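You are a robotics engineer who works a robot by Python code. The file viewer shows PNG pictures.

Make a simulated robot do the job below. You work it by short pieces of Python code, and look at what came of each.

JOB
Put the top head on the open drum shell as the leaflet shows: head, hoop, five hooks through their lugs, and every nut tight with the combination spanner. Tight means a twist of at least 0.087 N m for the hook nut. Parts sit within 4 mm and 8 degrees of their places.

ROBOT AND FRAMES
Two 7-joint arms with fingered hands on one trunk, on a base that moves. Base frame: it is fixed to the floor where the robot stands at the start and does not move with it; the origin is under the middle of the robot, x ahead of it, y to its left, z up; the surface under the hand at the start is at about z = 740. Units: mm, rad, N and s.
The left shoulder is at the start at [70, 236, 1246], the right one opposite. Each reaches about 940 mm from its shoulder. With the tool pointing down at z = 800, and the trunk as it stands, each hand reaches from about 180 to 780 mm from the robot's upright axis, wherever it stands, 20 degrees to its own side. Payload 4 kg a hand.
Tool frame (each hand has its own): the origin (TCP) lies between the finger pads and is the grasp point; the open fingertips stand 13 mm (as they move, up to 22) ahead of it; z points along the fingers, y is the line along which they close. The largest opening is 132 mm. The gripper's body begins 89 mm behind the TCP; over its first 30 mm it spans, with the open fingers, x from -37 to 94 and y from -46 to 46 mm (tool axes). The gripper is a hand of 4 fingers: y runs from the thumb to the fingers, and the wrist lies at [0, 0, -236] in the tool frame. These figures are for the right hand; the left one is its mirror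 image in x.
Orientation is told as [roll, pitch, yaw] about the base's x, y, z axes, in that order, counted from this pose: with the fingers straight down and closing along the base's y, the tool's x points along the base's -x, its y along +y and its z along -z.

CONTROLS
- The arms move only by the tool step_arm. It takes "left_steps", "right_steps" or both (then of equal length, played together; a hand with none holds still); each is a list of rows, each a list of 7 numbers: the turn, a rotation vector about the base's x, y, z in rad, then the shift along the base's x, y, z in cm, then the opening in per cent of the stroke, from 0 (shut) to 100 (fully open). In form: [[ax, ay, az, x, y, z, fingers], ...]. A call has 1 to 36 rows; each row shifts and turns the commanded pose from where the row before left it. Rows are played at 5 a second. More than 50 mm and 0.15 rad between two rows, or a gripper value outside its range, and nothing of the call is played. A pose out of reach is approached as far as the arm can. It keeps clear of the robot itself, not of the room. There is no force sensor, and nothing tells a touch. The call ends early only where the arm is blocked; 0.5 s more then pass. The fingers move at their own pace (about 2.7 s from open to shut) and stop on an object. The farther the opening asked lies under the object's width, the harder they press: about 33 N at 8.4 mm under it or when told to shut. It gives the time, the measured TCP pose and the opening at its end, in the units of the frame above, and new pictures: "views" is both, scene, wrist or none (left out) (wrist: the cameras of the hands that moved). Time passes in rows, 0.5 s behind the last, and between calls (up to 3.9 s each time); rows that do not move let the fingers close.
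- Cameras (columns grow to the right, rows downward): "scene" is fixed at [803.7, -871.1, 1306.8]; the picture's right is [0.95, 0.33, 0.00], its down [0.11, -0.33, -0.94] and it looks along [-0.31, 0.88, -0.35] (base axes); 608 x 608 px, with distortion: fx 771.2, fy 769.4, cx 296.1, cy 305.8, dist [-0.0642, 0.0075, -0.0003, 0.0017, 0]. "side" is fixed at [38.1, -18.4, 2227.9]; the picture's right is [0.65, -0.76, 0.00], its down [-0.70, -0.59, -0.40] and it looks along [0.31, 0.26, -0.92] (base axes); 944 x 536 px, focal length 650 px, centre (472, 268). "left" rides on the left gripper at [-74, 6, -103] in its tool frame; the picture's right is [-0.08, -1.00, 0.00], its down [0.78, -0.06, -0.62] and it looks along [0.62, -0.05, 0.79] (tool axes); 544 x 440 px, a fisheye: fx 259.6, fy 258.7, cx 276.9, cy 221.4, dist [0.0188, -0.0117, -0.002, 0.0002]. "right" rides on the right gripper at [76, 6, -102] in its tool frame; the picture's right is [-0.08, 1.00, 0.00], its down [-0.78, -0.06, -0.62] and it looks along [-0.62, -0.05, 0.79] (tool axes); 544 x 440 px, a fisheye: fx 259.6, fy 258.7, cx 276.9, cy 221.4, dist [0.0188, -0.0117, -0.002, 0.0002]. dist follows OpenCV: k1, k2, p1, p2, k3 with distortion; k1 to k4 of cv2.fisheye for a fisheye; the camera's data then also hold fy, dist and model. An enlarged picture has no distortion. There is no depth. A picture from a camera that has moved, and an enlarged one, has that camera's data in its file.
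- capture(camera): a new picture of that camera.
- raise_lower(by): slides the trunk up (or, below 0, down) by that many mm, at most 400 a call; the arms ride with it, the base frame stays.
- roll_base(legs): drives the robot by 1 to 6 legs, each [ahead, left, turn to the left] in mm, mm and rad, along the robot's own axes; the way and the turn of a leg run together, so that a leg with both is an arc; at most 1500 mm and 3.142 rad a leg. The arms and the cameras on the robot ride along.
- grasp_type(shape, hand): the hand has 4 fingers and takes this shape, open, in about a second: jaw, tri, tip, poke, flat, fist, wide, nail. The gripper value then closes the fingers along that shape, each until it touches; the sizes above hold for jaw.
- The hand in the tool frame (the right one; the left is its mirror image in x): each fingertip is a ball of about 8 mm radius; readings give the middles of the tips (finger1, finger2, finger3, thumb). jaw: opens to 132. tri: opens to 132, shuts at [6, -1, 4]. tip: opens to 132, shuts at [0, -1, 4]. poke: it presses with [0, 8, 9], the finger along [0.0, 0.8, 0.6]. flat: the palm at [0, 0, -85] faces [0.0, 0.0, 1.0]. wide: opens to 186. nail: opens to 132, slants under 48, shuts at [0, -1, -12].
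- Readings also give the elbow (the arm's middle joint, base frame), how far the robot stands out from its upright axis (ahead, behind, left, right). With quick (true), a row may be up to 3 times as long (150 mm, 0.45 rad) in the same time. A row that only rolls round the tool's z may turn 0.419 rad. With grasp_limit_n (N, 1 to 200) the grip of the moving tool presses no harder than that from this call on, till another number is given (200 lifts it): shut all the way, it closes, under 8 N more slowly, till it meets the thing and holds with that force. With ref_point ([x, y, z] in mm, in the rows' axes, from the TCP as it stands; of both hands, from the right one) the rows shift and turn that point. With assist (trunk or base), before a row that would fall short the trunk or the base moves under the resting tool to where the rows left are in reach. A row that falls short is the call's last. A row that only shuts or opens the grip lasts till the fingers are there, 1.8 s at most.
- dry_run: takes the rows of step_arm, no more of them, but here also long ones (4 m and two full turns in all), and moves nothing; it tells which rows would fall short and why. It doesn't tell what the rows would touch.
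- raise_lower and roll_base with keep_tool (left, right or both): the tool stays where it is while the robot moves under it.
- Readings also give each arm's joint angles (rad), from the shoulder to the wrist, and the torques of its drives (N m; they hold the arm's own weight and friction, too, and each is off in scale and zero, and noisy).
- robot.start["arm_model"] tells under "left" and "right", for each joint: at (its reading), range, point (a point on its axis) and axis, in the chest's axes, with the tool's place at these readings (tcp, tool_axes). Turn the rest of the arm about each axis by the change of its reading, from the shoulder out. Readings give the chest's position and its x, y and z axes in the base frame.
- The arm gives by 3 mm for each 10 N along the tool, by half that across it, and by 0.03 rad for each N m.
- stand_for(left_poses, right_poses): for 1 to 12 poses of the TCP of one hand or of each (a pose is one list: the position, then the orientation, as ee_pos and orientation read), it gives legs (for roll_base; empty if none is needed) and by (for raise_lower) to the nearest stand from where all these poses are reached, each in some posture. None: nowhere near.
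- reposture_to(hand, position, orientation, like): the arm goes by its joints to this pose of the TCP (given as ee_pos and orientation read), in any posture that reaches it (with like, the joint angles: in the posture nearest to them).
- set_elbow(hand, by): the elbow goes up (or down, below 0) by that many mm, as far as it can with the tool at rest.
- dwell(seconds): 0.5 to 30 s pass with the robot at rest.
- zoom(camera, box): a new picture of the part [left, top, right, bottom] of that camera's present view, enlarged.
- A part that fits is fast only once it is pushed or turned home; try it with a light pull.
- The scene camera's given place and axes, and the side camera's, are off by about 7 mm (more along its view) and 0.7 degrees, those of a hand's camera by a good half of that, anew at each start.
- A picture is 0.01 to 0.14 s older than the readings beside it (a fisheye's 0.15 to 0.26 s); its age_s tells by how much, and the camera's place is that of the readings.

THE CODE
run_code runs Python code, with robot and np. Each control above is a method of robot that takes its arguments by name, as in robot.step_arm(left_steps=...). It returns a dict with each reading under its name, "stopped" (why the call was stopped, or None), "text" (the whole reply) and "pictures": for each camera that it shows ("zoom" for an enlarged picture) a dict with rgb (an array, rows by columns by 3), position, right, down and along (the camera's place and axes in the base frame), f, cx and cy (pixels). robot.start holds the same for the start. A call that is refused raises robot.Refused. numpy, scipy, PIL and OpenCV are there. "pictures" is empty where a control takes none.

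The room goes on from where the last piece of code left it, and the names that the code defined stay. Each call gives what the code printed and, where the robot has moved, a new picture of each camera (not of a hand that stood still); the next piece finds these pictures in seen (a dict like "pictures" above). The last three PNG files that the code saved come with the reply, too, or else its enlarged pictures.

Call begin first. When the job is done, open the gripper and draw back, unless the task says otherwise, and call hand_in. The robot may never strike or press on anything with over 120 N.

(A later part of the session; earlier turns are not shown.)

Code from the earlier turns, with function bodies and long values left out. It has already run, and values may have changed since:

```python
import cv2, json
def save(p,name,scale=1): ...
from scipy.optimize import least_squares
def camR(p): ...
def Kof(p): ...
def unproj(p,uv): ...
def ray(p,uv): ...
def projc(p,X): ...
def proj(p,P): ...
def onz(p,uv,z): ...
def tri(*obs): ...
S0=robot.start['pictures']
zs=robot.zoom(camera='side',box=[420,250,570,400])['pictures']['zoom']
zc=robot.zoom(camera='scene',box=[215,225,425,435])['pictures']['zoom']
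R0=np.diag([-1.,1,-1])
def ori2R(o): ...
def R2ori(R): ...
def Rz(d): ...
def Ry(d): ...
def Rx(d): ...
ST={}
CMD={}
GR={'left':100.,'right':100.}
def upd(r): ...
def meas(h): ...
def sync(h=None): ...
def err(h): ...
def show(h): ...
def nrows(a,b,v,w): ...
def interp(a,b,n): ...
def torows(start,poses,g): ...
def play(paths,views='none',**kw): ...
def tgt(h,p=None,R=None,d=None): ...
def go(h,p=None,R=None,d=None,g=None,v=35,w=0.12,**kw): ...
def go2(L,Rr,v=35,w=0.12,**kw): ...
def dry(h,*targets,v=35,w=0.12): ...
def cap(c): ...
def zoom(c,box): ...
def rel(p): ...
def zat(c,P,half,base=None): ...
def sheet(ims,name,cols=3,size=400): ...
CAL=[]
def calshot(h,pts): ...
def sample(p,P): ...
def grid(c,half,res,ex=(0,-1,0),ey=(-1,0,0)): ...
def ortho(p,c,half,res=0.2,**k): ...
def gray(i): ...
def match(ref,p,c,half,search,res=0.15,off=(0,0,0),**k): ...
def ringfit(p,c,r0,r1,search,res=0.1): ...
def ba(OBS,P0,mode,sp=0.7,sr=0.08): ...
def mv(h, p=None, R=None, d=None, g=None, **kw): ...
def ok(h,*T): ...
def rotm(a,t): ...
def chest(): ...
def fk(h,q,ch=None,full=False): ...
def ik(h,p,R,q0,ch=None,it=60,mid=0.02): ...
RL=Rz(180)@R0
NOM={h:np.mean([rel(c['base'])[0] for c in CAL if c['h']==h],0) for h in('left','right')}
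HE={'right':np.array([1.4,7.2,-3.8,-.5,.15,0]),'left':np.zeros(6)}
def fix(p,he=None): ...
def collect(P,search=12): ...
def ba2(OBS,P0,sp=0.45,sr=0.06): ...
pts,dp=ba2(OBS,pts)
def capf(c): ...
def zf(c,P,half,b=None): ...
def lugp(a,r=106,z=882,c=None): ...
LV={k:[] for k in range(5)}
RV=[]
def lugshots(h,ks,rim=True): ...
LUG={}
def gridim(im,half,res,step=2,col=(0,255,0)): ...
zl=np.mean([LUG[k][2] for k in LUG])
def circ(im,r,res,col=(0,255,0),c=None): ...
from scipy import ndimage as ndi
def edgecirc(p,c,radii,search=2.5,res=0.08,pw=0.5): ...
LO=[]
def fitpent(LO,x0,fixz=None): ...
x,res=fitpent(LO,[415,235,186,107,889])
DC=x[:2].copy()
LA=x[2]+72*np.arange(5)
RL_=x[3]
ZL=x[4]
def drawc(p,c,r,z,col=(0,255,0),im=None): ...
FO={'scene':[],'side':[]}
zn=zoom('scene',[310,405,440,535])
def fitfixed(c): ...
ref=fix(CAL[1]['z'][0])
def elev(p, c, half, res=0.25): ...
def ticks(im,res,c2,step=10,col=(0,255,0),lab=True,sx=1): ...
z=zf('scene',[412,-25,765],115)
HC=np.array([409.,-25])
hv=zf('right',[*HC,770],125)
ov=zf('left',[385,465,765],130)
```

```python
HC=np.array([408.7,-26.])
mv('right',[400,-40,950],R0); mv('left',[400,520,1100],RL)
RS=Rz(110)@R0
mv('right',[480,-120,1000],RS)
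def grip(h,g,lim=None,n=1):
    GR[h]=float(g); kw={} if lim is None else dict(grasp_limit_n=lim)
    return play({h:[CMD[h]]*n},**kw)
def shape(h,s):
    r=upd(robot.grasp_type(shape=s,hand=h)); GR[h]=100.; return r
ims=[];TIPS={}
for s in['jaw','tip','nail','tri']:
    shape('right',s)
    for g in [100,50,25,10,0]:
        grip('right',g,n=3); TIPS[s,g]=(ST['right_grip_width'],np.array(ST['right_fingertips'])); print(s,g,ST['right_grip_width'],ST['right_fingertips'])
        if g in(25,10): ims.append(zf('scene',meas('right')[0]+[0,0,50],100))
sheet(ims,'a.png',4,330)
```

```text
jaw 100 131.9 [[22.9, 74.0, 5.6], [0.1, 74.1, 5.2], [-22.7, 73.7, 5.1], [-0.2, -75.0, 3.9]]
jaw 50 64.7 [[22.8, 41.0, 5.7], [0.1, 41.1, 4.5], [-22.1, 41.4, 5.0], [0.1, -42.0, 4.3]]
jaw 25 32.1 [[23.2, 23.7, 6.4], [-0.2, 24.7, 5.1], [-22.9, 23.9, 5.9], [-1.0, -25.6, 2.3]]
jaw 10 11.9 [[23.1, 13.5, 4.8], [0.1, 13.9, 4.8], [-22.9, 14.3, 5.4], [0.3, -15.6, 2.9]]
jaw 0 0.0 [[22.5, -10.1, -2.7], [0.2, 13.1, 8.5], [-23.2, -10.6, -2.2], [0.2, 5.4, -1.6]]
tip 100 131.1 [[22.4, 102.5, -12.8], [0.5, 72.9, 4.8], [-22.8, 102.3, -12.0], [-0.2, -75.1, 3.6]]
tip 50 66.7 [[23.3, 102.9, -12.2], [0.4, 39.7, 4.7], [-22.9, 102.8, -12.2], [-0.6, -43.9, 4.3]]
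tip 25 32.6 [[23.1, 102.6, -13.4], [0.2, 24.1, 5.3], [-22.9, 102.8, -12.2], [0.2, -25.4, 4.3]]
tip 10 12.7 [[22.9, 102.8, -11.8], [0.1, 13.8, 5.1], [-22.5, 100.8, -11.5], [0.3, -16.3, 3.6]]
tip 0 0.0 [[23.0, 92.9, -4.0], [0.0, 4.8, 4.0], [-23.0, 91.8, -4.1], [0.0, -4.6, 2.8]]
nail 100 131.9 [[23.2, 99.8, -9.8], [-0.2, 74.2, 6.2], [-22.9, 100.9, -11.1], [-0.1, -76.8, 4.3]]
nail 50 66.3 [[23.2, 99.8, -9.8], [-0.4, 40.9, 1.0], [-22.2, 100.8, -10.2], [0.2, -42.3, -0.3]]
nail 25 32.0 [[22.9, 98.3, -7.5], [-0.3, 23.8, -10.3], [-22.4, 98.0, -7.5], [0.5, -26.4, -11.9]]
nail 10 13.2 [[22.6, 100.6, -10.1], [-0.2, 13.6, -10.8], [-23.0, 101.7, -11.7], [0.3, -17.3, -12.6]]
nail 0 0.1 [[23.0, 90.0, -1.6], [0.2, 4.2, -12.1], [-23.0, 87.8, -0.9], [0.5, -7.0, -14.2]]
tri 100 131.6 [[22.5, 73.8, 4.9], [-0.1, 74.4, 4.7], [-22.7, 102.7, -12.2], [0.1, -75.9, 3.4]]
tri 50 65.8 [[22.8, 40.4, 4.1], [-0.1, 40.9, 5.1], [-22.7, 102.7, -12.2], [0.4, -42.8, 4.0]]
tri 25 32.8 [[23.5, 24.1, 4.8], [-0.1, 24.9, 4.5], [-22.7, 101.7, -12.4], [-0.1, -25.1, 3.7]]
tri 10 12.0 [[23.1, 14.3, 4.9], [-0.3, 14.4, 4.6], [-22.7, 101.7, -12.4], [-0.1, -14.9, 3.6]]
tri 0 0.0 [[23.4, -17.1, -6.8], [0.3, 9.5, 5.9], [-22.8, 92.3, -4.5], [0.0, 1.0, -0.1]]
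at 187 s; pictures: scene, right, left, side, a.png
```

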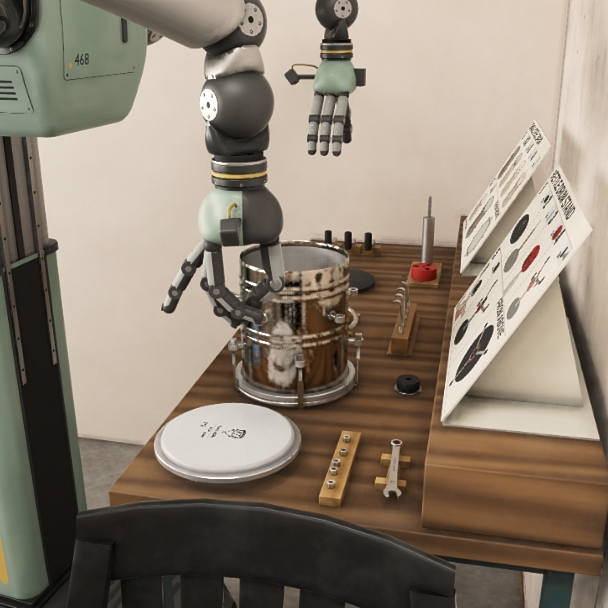

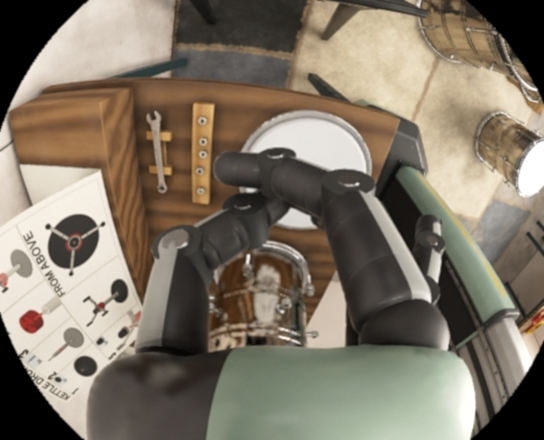

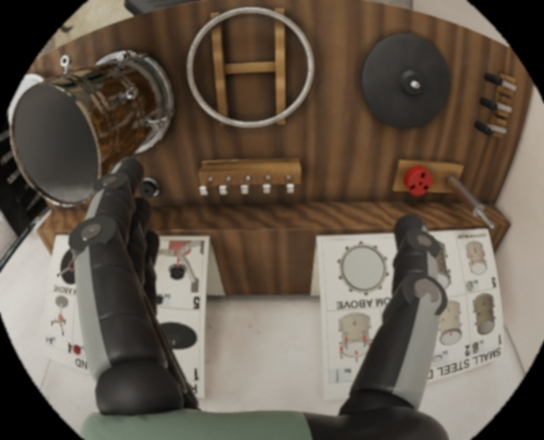

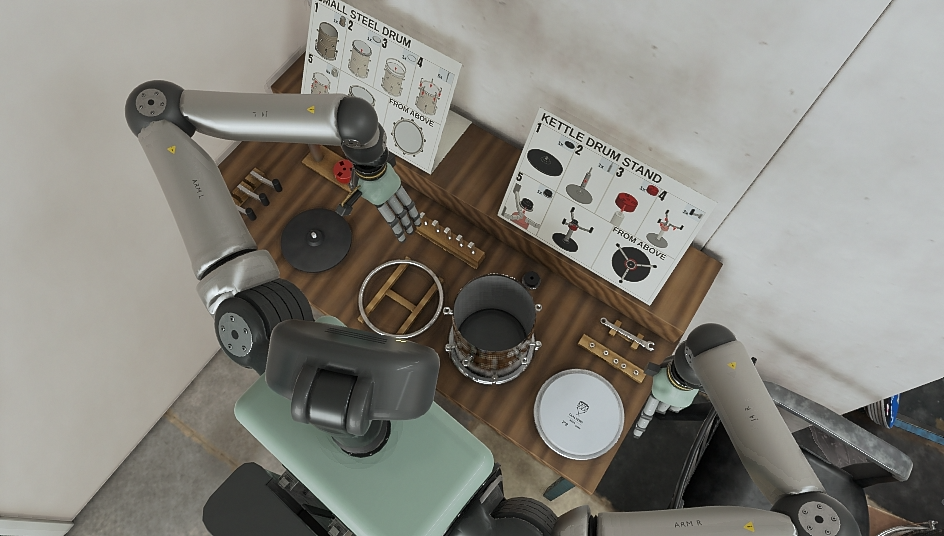

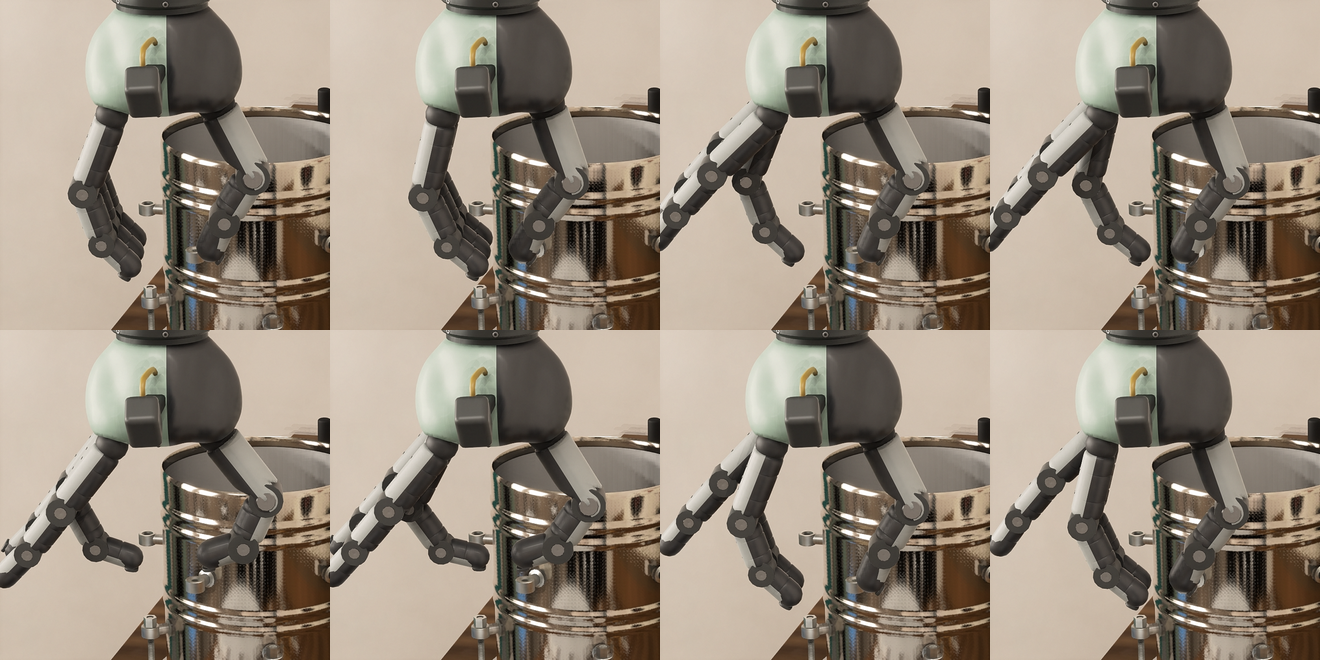

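```python
shape('right','jaw'); grip('right',60,n=2); grip('left',60,n=2)
print(ST['right_fingertips'],ST['left_fingertips'])
def ringposes(C,z,az,Rb,pre=0.):
    # Rb: radius of the circle on which the ball centres lie; left hand at azimuth az, right opposite; cameras outside
    out={}
    for h,a in(('left',az),('right',az+180)):
        f=np.array([-23. if h=='right' else 23.,47.6,5.]); t=np.array([0.,-48.8,4.])
        R=Rz(az)@R0
        u=np.array([np.cos(np.radians(a)),np.sin(np.radians(a)),0])
        ch=R@(f-t); ch[2]=0; L=np.linalg.norm(ch)
        R=Rz(-np.degrees(np.arcsin((ch@u)/L))*np.sign(np.cross(ch,u)[2]))@R
        ch=R@(f-t); assert abs(ch@u)<0.5
        m=np.array([C[0],C[1],z])+u*(np.sqrt((Rb+.3)**2-(L/2)**2)-pre)
        out[h]=(m-R@((f+t)/2),R)
    return out
def chat(x,y,z,hd=0): return (Rz(hd)@np.array([4.,2,0])+[x,y,z],Rz(hd))
def marg(h,poses,ch,q0=None):
    q=np.array(q0 if q0 is not None else [1.8,0.3,-2.0,1.8,-1.1,0.1,0.]); out=[]
    for p,R in poses:
        q,e,m=ik(h,p,R,q,ch,it=50); out.append(m if e<1 else -e/100)
    return min(out)
for az in[50,65]:
  W=[ringposes(HC,766,az,109.4),ringposes(HC,990,az,109.4),ringposes(DC,990,az,109.4),ringposes(DC,945,az,109.4)]
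  print(az,W[0]['left'][0],np.degrees(R2ori(W[0]['left'][1])),W[0]['right'][0],np.degrees(R2ori(W[0]['right'][1])))
  for bx,by,bz in[(0,170,1346),(-60,170,1346),(-60,110,1346),(0,110,1346),(-60,110,1440),(-110,110,1400)]:
    print(az,bx,by,bz,[round(marg(h,[w[h] for w in W],chat(bx,by,bz)),2) for h in('left','right')])
```

```text
[[23.3, 47.2, 6.8], [0.3, 46.8, 6.3], [-23.1, 46.9, 4.7], [-0.4, -48.7, 4.0]] [[-22.0, 47.0, 5.7], [0.2, 47.0, 6.6], [23.6, 47.2, 6.9], [0.6, -48.3, 4.2]]
50 [480.487  56.308 770.5  ] [ 0.     0.    36.581] [ 340.108 -110.989  770.5  ] [ 0.     0.    63.419]
50 0 170 1346 [np.float64(0.15), np.float64(0.08)]
50 -60 170 1346 [np.float64(-0.93), np.float64(0.17)]
50 -60 110 1346 [np.float64(0.21), np.float64(0.22)]
50 0 110 1346 [np.float64(0.25), np.float64(0.07)]
50 -60 110 1440 [np.float64(-2.35), np.float64(0.26)]
50 -110 110 1400 [np.float64(-3.71), np.float64(0.25)]
65 [456.738  72.084 770.5  ] [ 0.     0.    51.581] [ 364.442 -125.846  770.5  ] [ 0.     0.    78.419]
65 0 170 1346 [np.float64(0.24), np.float64(0.14)]
65 -60 170 1346 [np.float64(0.11), np.float64(0.18)]
65 -60 110 1346 [np.float64(0.24), np.float64(0.22)]
65 0 110 1346 [np.float64(0.24), np.float64(0.15)]
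65 -60 110 1440 [np.float64(0.05), np.float64(0.26)]
65 -110 110 1400 [np.float64(-0.75), np.float64(0.25)]
at 194 s; pictures: scene, right, left, side
```

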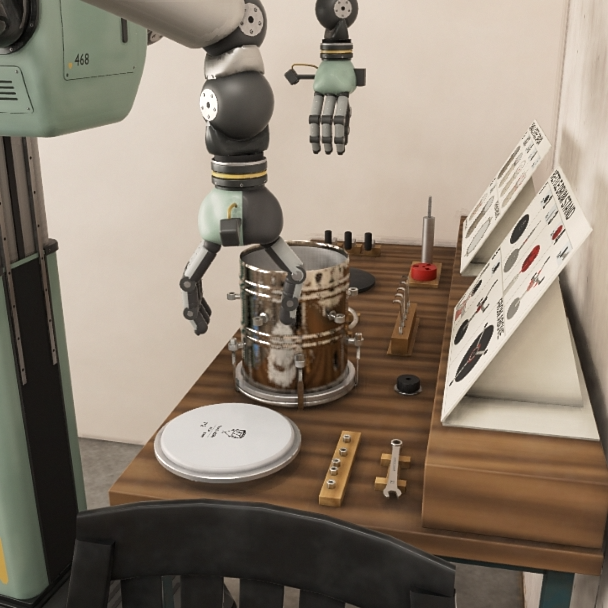

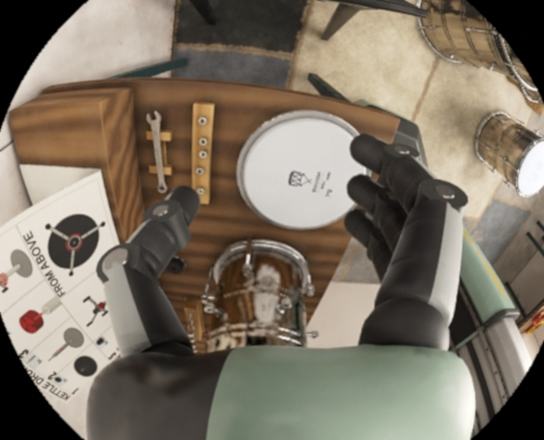

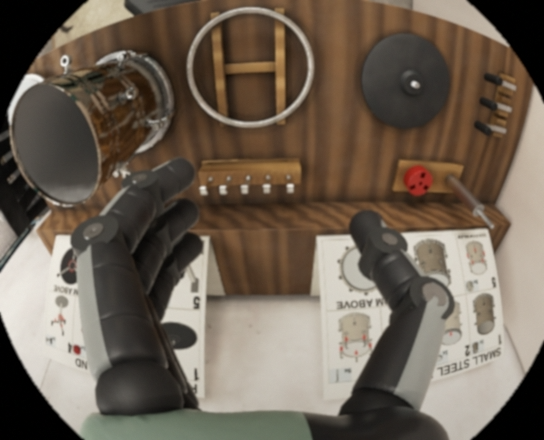

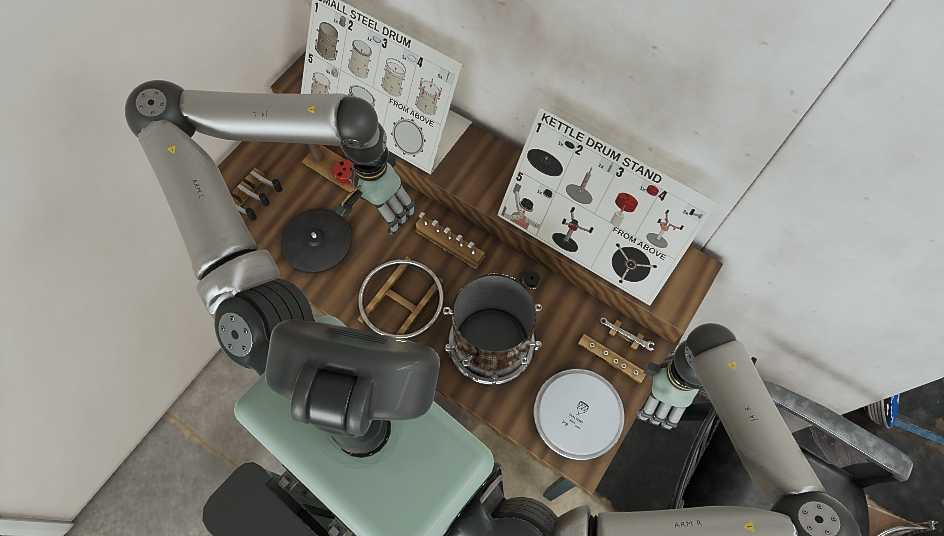

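```python
for az in[30,38]:
  W=[ringposes(HC,766,az,109.4),ringposes(HC,830,az,109.4),ringposes(HC+[0,-20],900,az+15,109.4),ringposes(HC+[0,-20],990,70,109.4),ringposes(DC,990,70,109.4),ringposes(DC,945,70,109.4)]
  print(az,W[0]['left'][0],np.degrees(R2ori(W[0]['left'][1])),W[0]['right'][0],np.degrees(R2ori(W[0]['right'][1])))
  for bx,by,bz in[(0,110,1346),(-30,110,1346),(-30,80,1346),(-30,80,1300),(-60,80,1300)]:
    print(az,bx,by,bz,[float(round(marg(h,[w[h] for w in W],chat(bx,by,bz)),2)) for h in('left','right')])
```

```text
30 [504.309  26.792 770.5  ] [ 0.     0.    16.581] [315.176 -82.404 770.5  ] [ 0.     0.    43.419]
30 0 110 1346 [0.2, 0.18]
30 -30 110 1346 [0.1, 0.19]
30 -30 80 1346 [0.22, 0.22]
30 -30 80 1300 [0.2, 0.2]
30 -60 80 1300 [0.2, 0.21]
38 [496.031  39.584 770.5  ] [ 0.     0.    24.581] [323.937 -94.871 770.5  ] [ 0.     0.    51.419]
38 0 110 1346 [0.23, 0.18]
38 -30 110 1346 [0.19, 0.19]
38 -30 80 1346 [0.22, 0.22]
38 -30 80 1300 [0.2, 0.2]
38 -60 80 1300 [0.21, 0.21]
at 194 s; pictures: none, as the robot has not moved
```

```python
def base_to(x,y,hd=0.):
    bx,by,h0=ST['robot x, y, heading']; d=Rz(-np.degrees(h0))@np.array([x-bx,y-by,0])
    r=upd(robot.roll_base(legs=[[float(d[0]),float(d[1]),float(hd-h0)]])); sync(); print('base',r['stopped'],ST['robot x, y, heading'],ST['chest position'])
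mv('right',[430,-60,1060],Rz(50)@R0)
base_to(-30,80)
AZ=35
A=ringposes(HC,1040,AZ,109.4,-15)
mv('right',A['right'][0]+[20,0,0],A['right'][1])
mv('left',[450,330,1080],Rz(90)@R0); mv('left',[490,200,1060],A['left'][1]); mv('left',*A['left']); show('left')
B=ringposes(HC,805,AZ,109.4,-15)
print(ok('left',B['left']),ok('right',B['right']))
go2(B['left'],B['right'],v=25); show('left');show('right')
```

```text
base None [-29.6, 81.2, 0.0] [-24.5, 78.8, 1347.6]
left pos [ 511.4   44.2 1043.2] ori [-0.229  0.    21.543] w 79.2 err [-0.231  0.672 -1.3  ] [-0.213 -0.084 -0.038] q [ 1.943 -0.016 -2.094  1.463 -1.077  0.421 -1.276]
True True
left pos [511.   45.1 808.3] ori [-0.229 -0.057 21.486] w 79.2 err [-0.631  1.572 -1.2  ] [-0.192 -0.137 -0.095] q [ 1.443 -0.138 -2.248  1.068 -0.918  0.18  -1.45 ]
right pos [307.5 -96.7 807.8] ori [ 0.172 -0.057 48.415] w 79.7 err [-0.661  2.244 -1.7  ] [ 0.157  0.091 -0.004] q [ 1.368  0.634 -2.176  2.065 -0.974 -0.473  0.487]
at 210 s; pictures: scene, right, left, side
```

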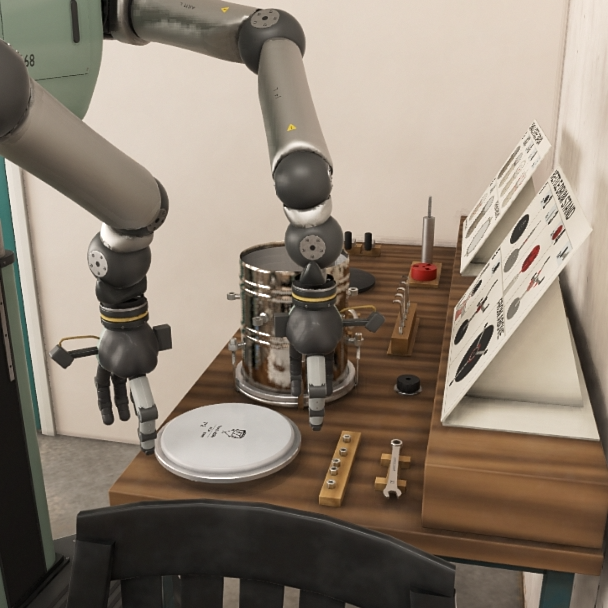

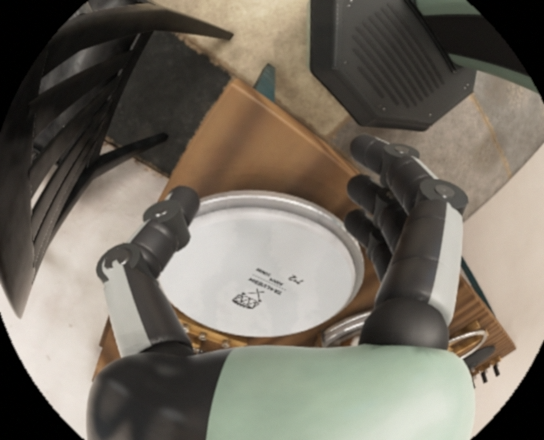

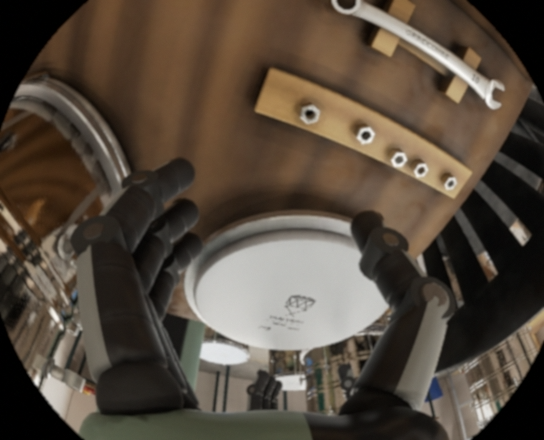

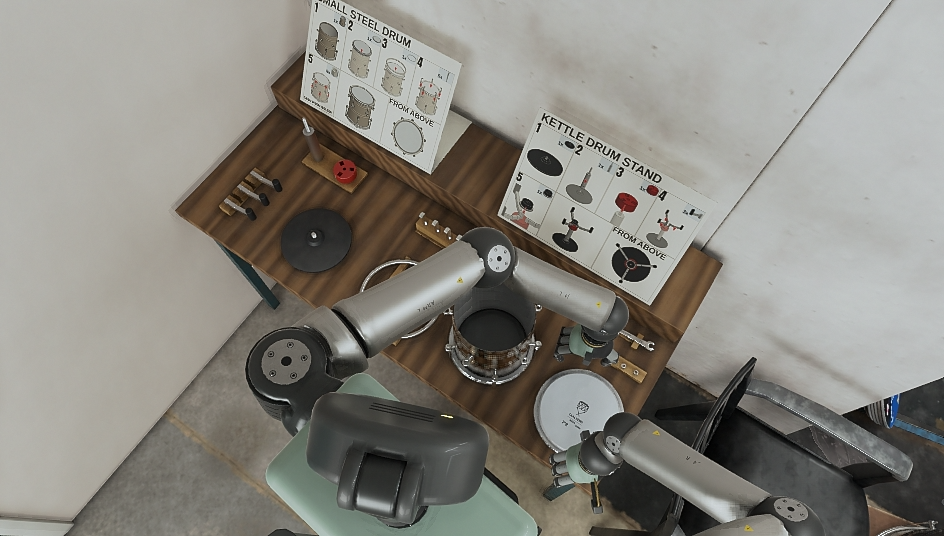

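```python
def est(h,p=None):
    p=p if p is not None else cap(h); t,R=meas(h)
    return (t+np.array(p['position'])-R@NOM[h])/2,R
def resync(h): CMD[h]=est(h)
def tipsw(h):
    t,R=est(h); return t+np.array(ST[h+'_fingertips'])@R.T
resync('left');resync('right')
B=ringposes(HC,766,AZ,109.4,-7)
go2(B['left'],B['right'],v=10)
for h in B: print(h,est(h)[0]-B[h][0]); T=tipsw(h); print(np.c_[np.linalg.norm(T[:,:2]-HC,axis=1),T[:,2]].T)
z=zf('scene',[*HC,775],135); save(z,'a.png',1.5)
```

```text
left [ 0.24  -0.499  0.417]
[[153.184 133.939 114.938 115.467]
 [765.217 764.317 764.017 766.717]]
right [-0.247  0.72   0.719]
[[154.595 134.501 115.496 115.196]
 [764.346 764.733 766.216 767.411]]
at 212 s; pictures: scene, right, left, side, a.png
```

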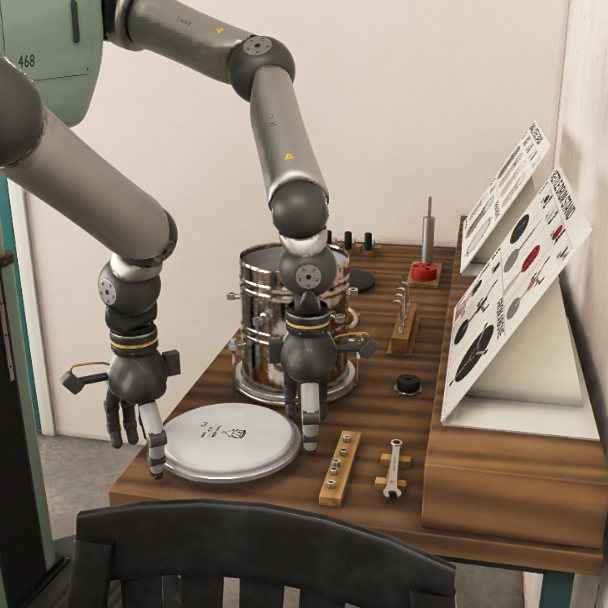

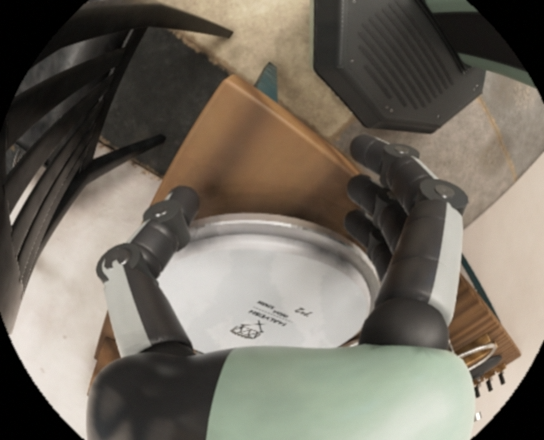

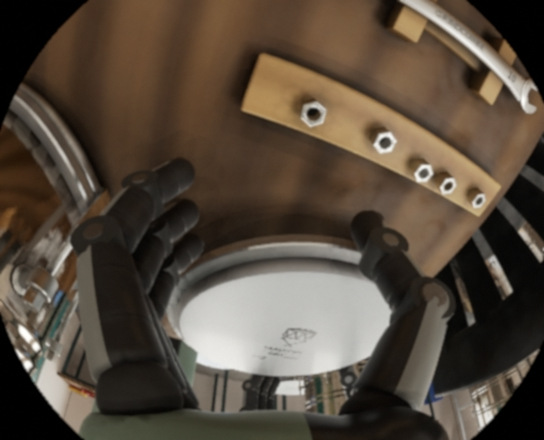

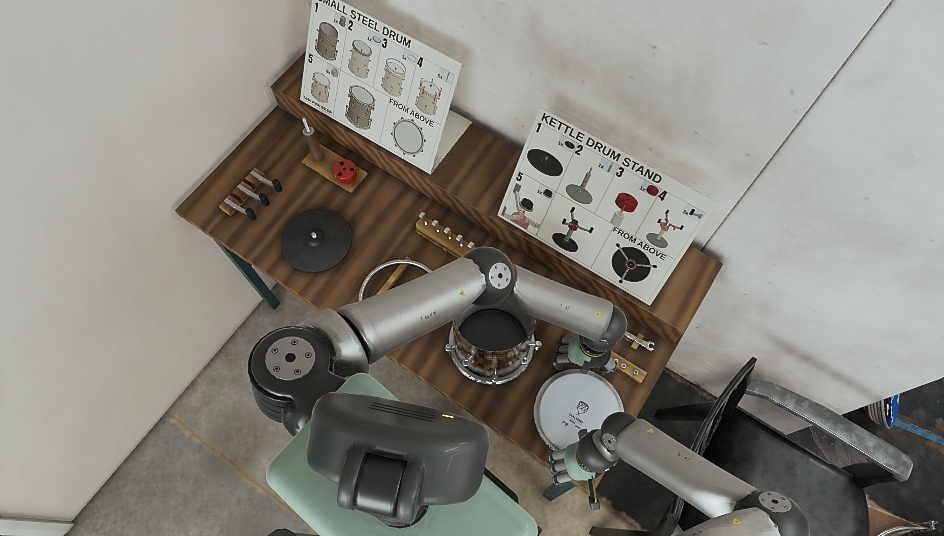

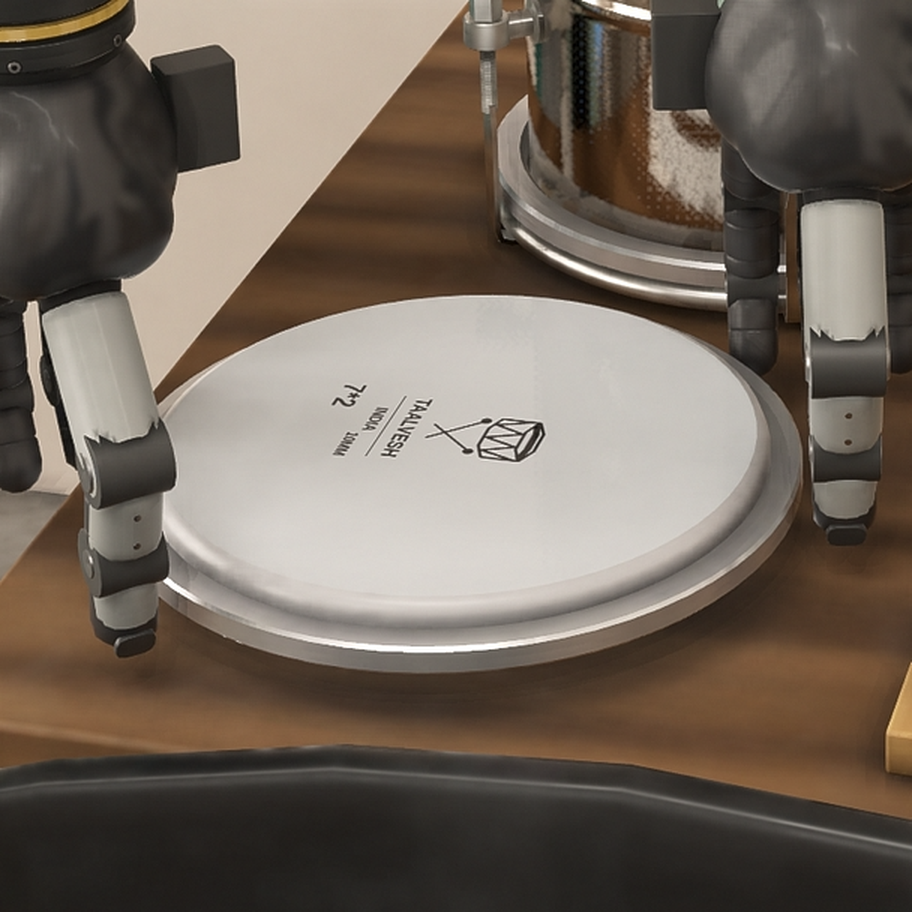

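```python
def rep2(C):
    for h in('left','right'):
        T=tipsw(h); print(h,'err',est(h)[0]-CMD[h][0],err(h)[1],'r',np.linalg.norm(T[2:,:2]-C,axis=1),'z',T[2:,2],ST[h+'_fingertips'][2:],ST[h+'_grip_width'])
for pre in[0,2,4]:
    B=ringposes(HC,766,AZ,109.4,pre); go2(B['left'],B['right'],v=3); print(pre); rep2(HC)
```

```text
0
left err [0.224 0.366 1.017] [ 0.   -0.    0.02] r [109.394 109.292] z [764.617 767.317] [[23.6, 47.2, 6.9], [0.6, -48.3, 4.2]] 79.3
right err [-0.358  0.823  0.712] [-0.29   0.105 -0.119] r [109.316 108.853] z [766.303 767.308] [[-23.1, 46.9, 4.7], [-0.4, -48.7, 4.0]] 79.7
2
left err [ 1.163 -0.387  0.767] [ 0.   -0.    0.02] r [107.8   108.334] z [765.567 767.067] [[23.4, 47.6, 5.7], [0.6, -48.3, 4.2]] 79.1
right err [-0.246 -1.125  1.162] [-0.29   0.105 -0.119] r [108.991 108.587] z [766.449 768.757] [[-23.1, 48.9, 5.0], [-0.6, -48.9, 3.0]] 79.8
4
left err [ 2.423 -0.066 -0.184] [ 0.138 -0.192  0.02 ] r [108.253 108.617] z [765.573 767.268] [[23.0, 49.2, 4.7], [-0.1, -48.6, 3.0]] 79.2
right err [-1.43  -1.327  1.333] [-0.581  0.209 -0.003] r [108.536 107.459] z [766.407 769.023] [[-23.1, 48.9, 5.0], [-0.6, -48.9, 3.0]] 79.8
at 214 s; pictures: scene, right, left, side
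```

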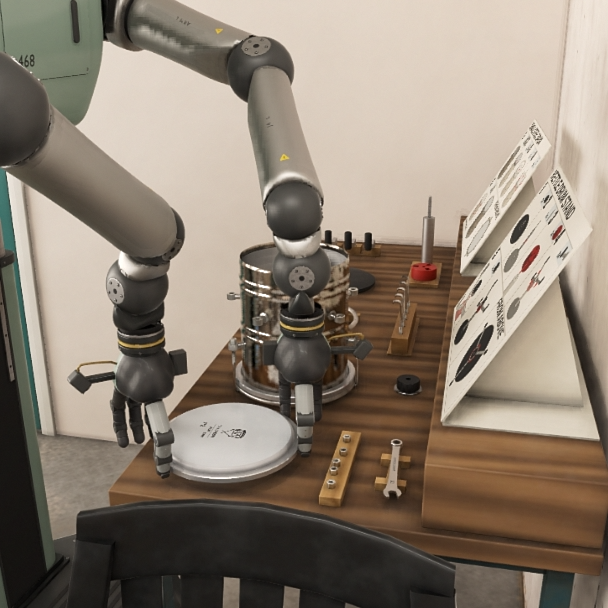

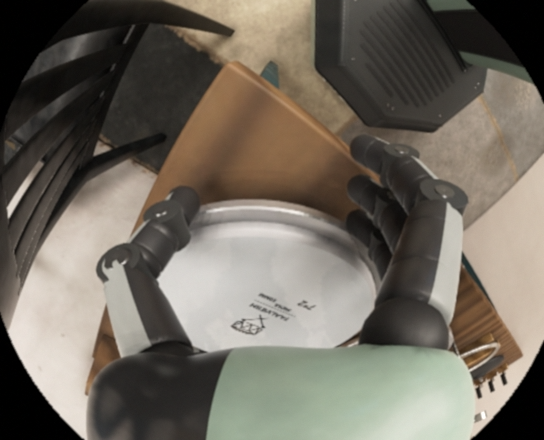

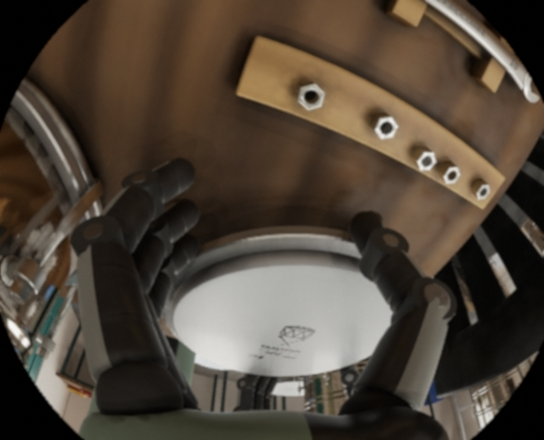

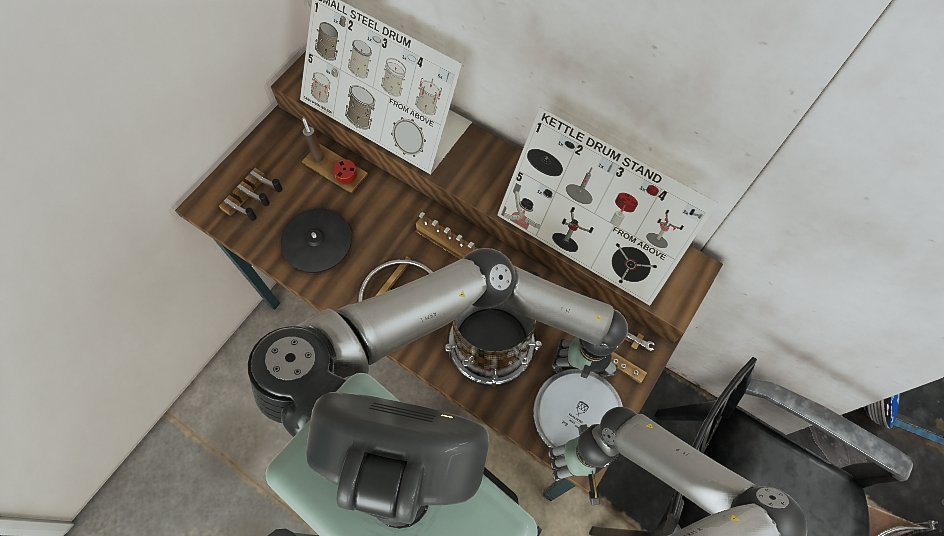

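```python
PRE=5
def carry(W,v=8,w=0.03,pre=None):
    # W: list of (cx,cy,z,az)
    global CUR
    P={'left':[],'right':[]}
    for b in W:
        a=np.array(CUR,float); b=np.array(b,float)
        n=max(1,int(np.ceil(max(np.linalg.norm((b-a)[:3])/v,abs(np.radians(b[3]-a[3]))/w))))
        for i in range(1,n+1):
            s=a+(b-a)*i/n; B=ringposes(s[:2],s[2],s[3],RB,PRE if pre is None else pre)
            for h in P: P[h].append(B[h])
        CUR=b
    return play(P)
RB=109.4; CUR=[*HC,766,AZ]
carry([[*HC,766,AZ]]); carry([[*HC,772,AZ]],v=2); carry([[*HC,796,AZ]],v=5); rep2(HC)
z=zf('scene',[*HC,790],135); save(drawc(z,HC,101.4,793.3),'a.png',1.5)
```

```text
left err [2.29  1.131 0.745] [ 0.127 -0.32   0.134] r [106.528 107.771] z [796.204 796.544] [[23.4, 47.0, 4.9], [0.2, -49.4, 4.7]] 79.3
right err [-2.164 -2.073  0.036] [-0.619  0.164  0.341] r [108.782 107.729] z [795.061 797.379] [[-23.1, 48.9, 5.0], [-0.1, -48.7, 3.4]] 79.8
at 217 s; pictures: scene, right, left, side, a.png
```

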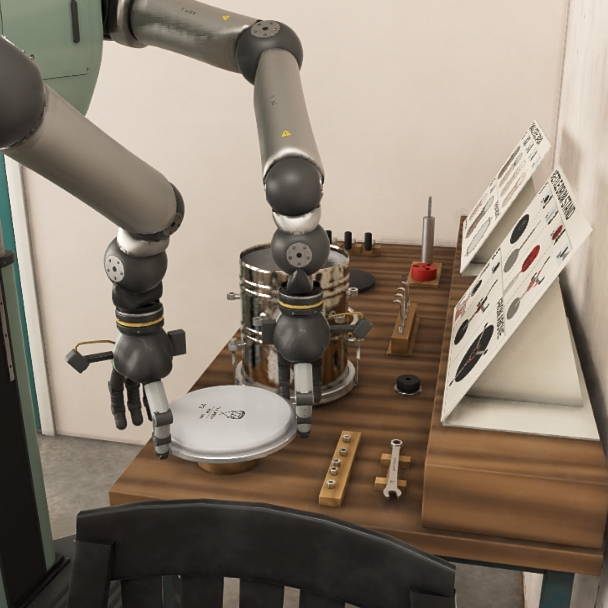

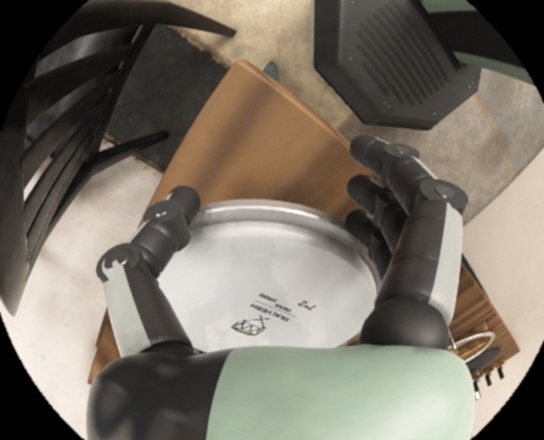

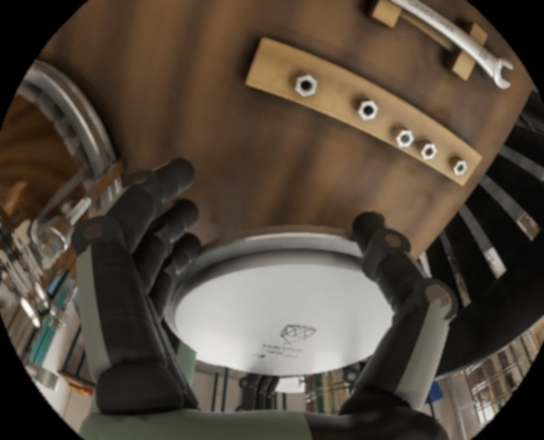

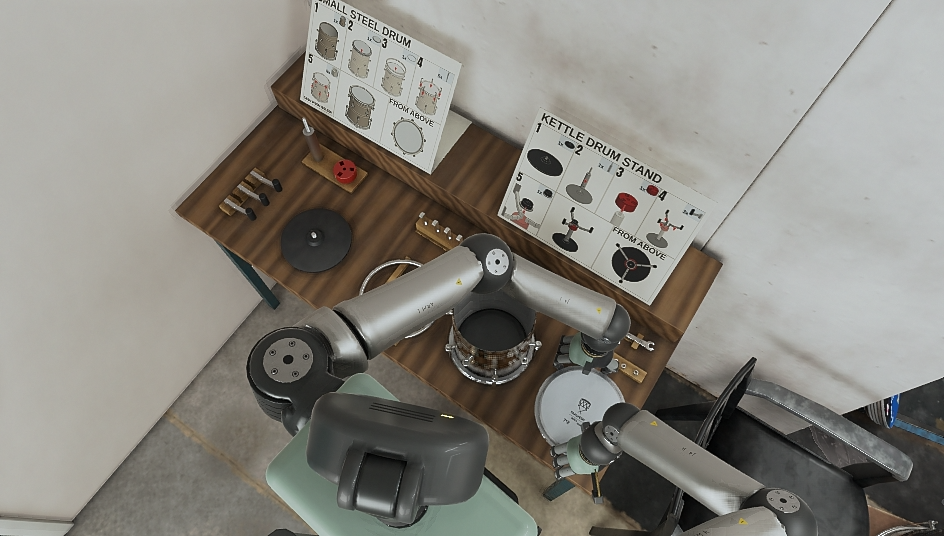

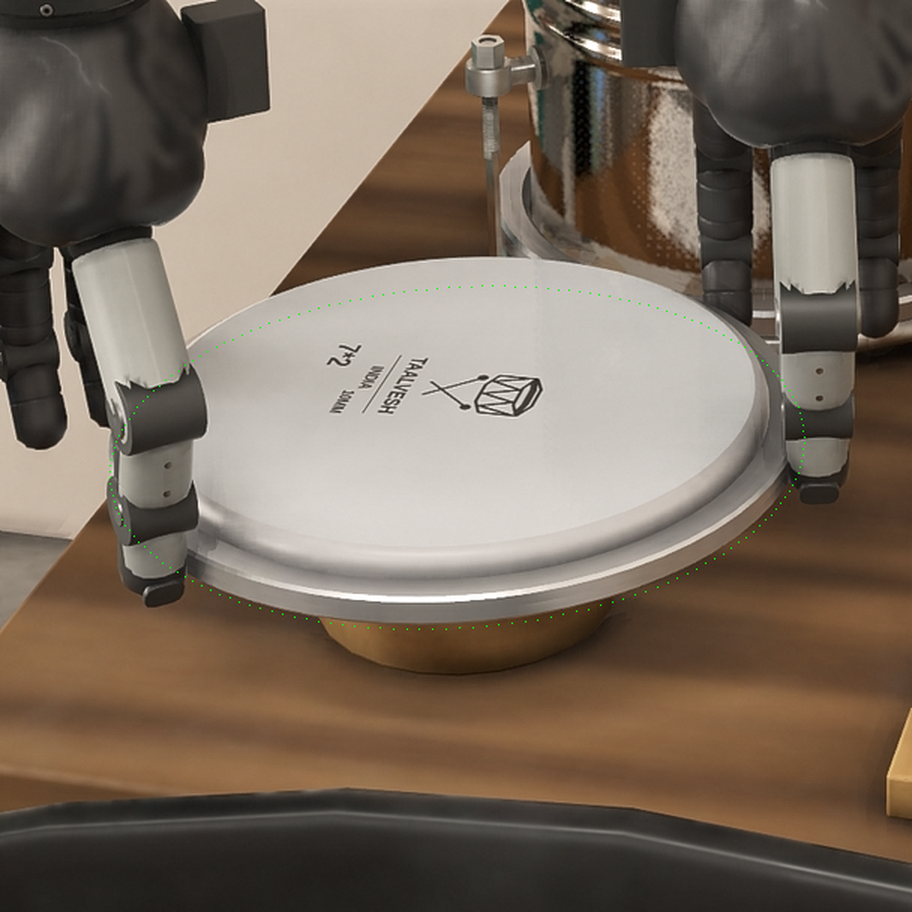

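```python
W=[[408,-40,860,AZ],[408,-40,1000,50]]
for h in('left','right'): print(ok(h,*[ringposes(w[:2],w[2],w[3],RB,PRE)[h] for w in W+[[*DC,1000,65],[*DC,945,65]]]))
carry(W); rep2(np.array(CUR[:2]))
```

```text
True
right hand would fall short: row 3, 4 (row 3: the arm would meet the other arm; short by 51.0 mm and 0.035 rad; the last pose is in reach with the trunk moved by 100.0 mm; with assist the robot looks for a place from which the rows are in reach)
right fingertips at the last pose, as now bent (base frame): [[324.0, 127.0, 944.0], [328.0, 149.0, 944.0], [332.0, 172.0, 945.0], [422.0, 130.0, 948.0]]
False
left err [ 2.301  0.801 -0.1  ] [ 0.377 -0.22  -0.14 ] r [106.677 107.1  ] z [ 998.983 1000.649] [[22.7, 47.2, 5.4], [0.6, -49.1, 3.6]] 78.9
right err [-2.042 -2.973  0.113] [-0.256  0.256  0.007] r [109.094 108.596] z [ 999.572 1000.517] [[-23.1, 48.9, 5.0], [0.1, -48.3, 4.0]] 80.4
at 223 s; pictures: scene, right, left, side
```

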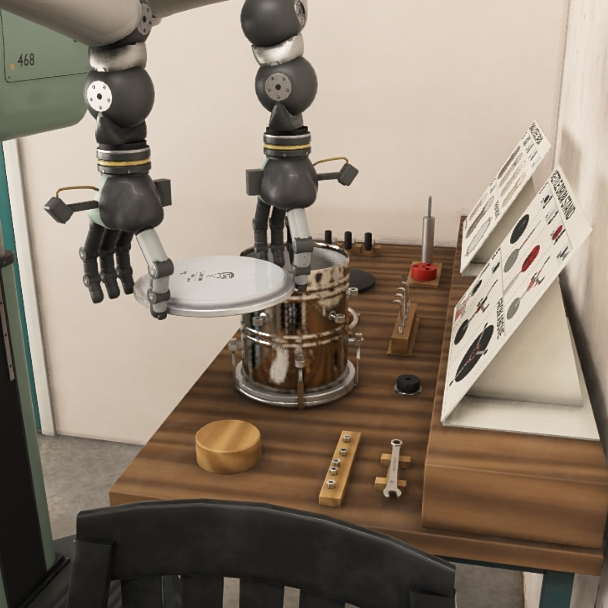

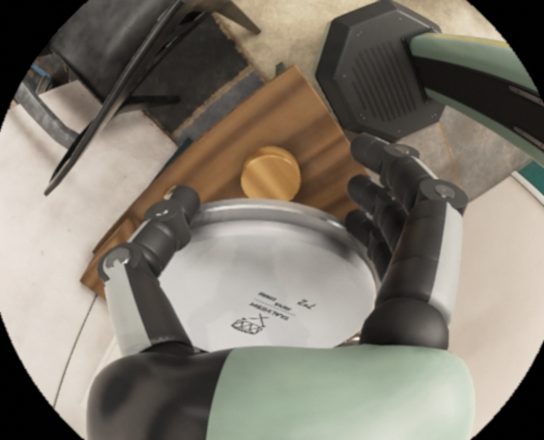

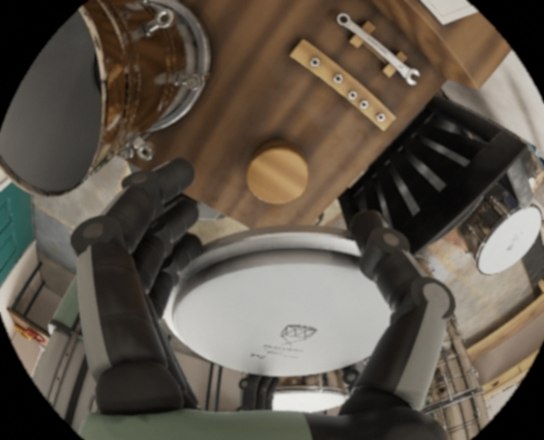

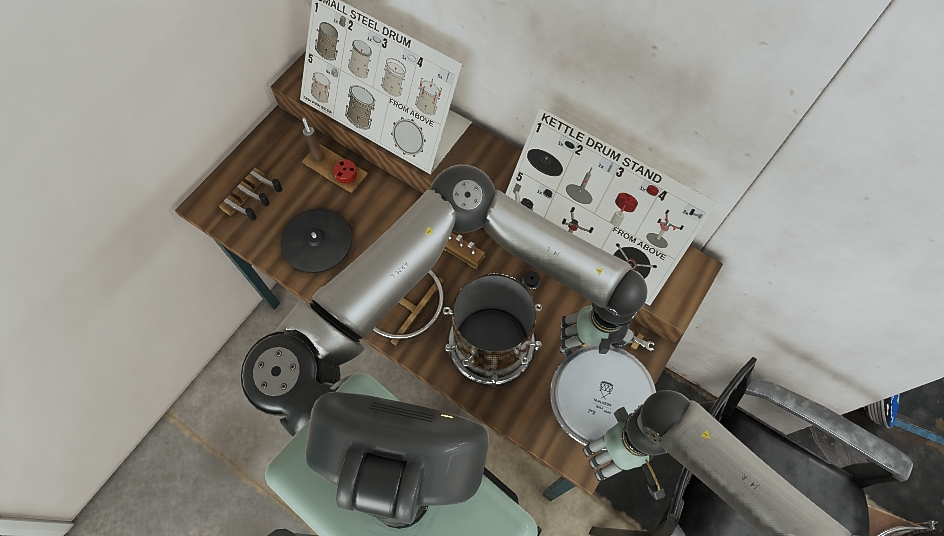

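```python
def dry2(W):
    a={h+'_steps':torows(CMD[h],[ringposes(w[:2],w[2],w[3],RB,PRE)[h] for w in W],GR[h]) for h in('left','right')}
    t=robot.dry_run(**a)['text']; print(t.split('fingertips')[0]); return t.startswith('every')
W=[[412,100,1000,60],[*DC,1000,70]]
if dry2(W+[[*DC,945,70]]):
    carry(W); carry([[*DC,978,70]],v=5); rep2(DC)
    z=zf('scene',[*DC,960],135); save(drawc(z,DC,88,960,(255,0,0),drawc(z,DC,101.4,975.3)),'a.png',1.5)
    z=zf('side',[*DC,980],135); save(drawc(z,DC,101.4,983),'b.png')
```

```text
every row is in reach
left 
left err [1.074 2.995 0.248] [0.238 0.049 0.085] r [108.097 107.643] z [978.122 978.999] [[23.0, 47.7, 4.7], [0.6, -49.1, 3.6]] 79.5
right err [ 0.353 -2.285  0.354] [-0.506  0.114  0.347] r [106.488 107.151] z [976.593 979.005] [[-23.2, 47.2, 6.1], [-0.1, -48.5, 3.8]] 80.1
at 232 s; pictures: scene, right, left, side, a.png, b.png
```

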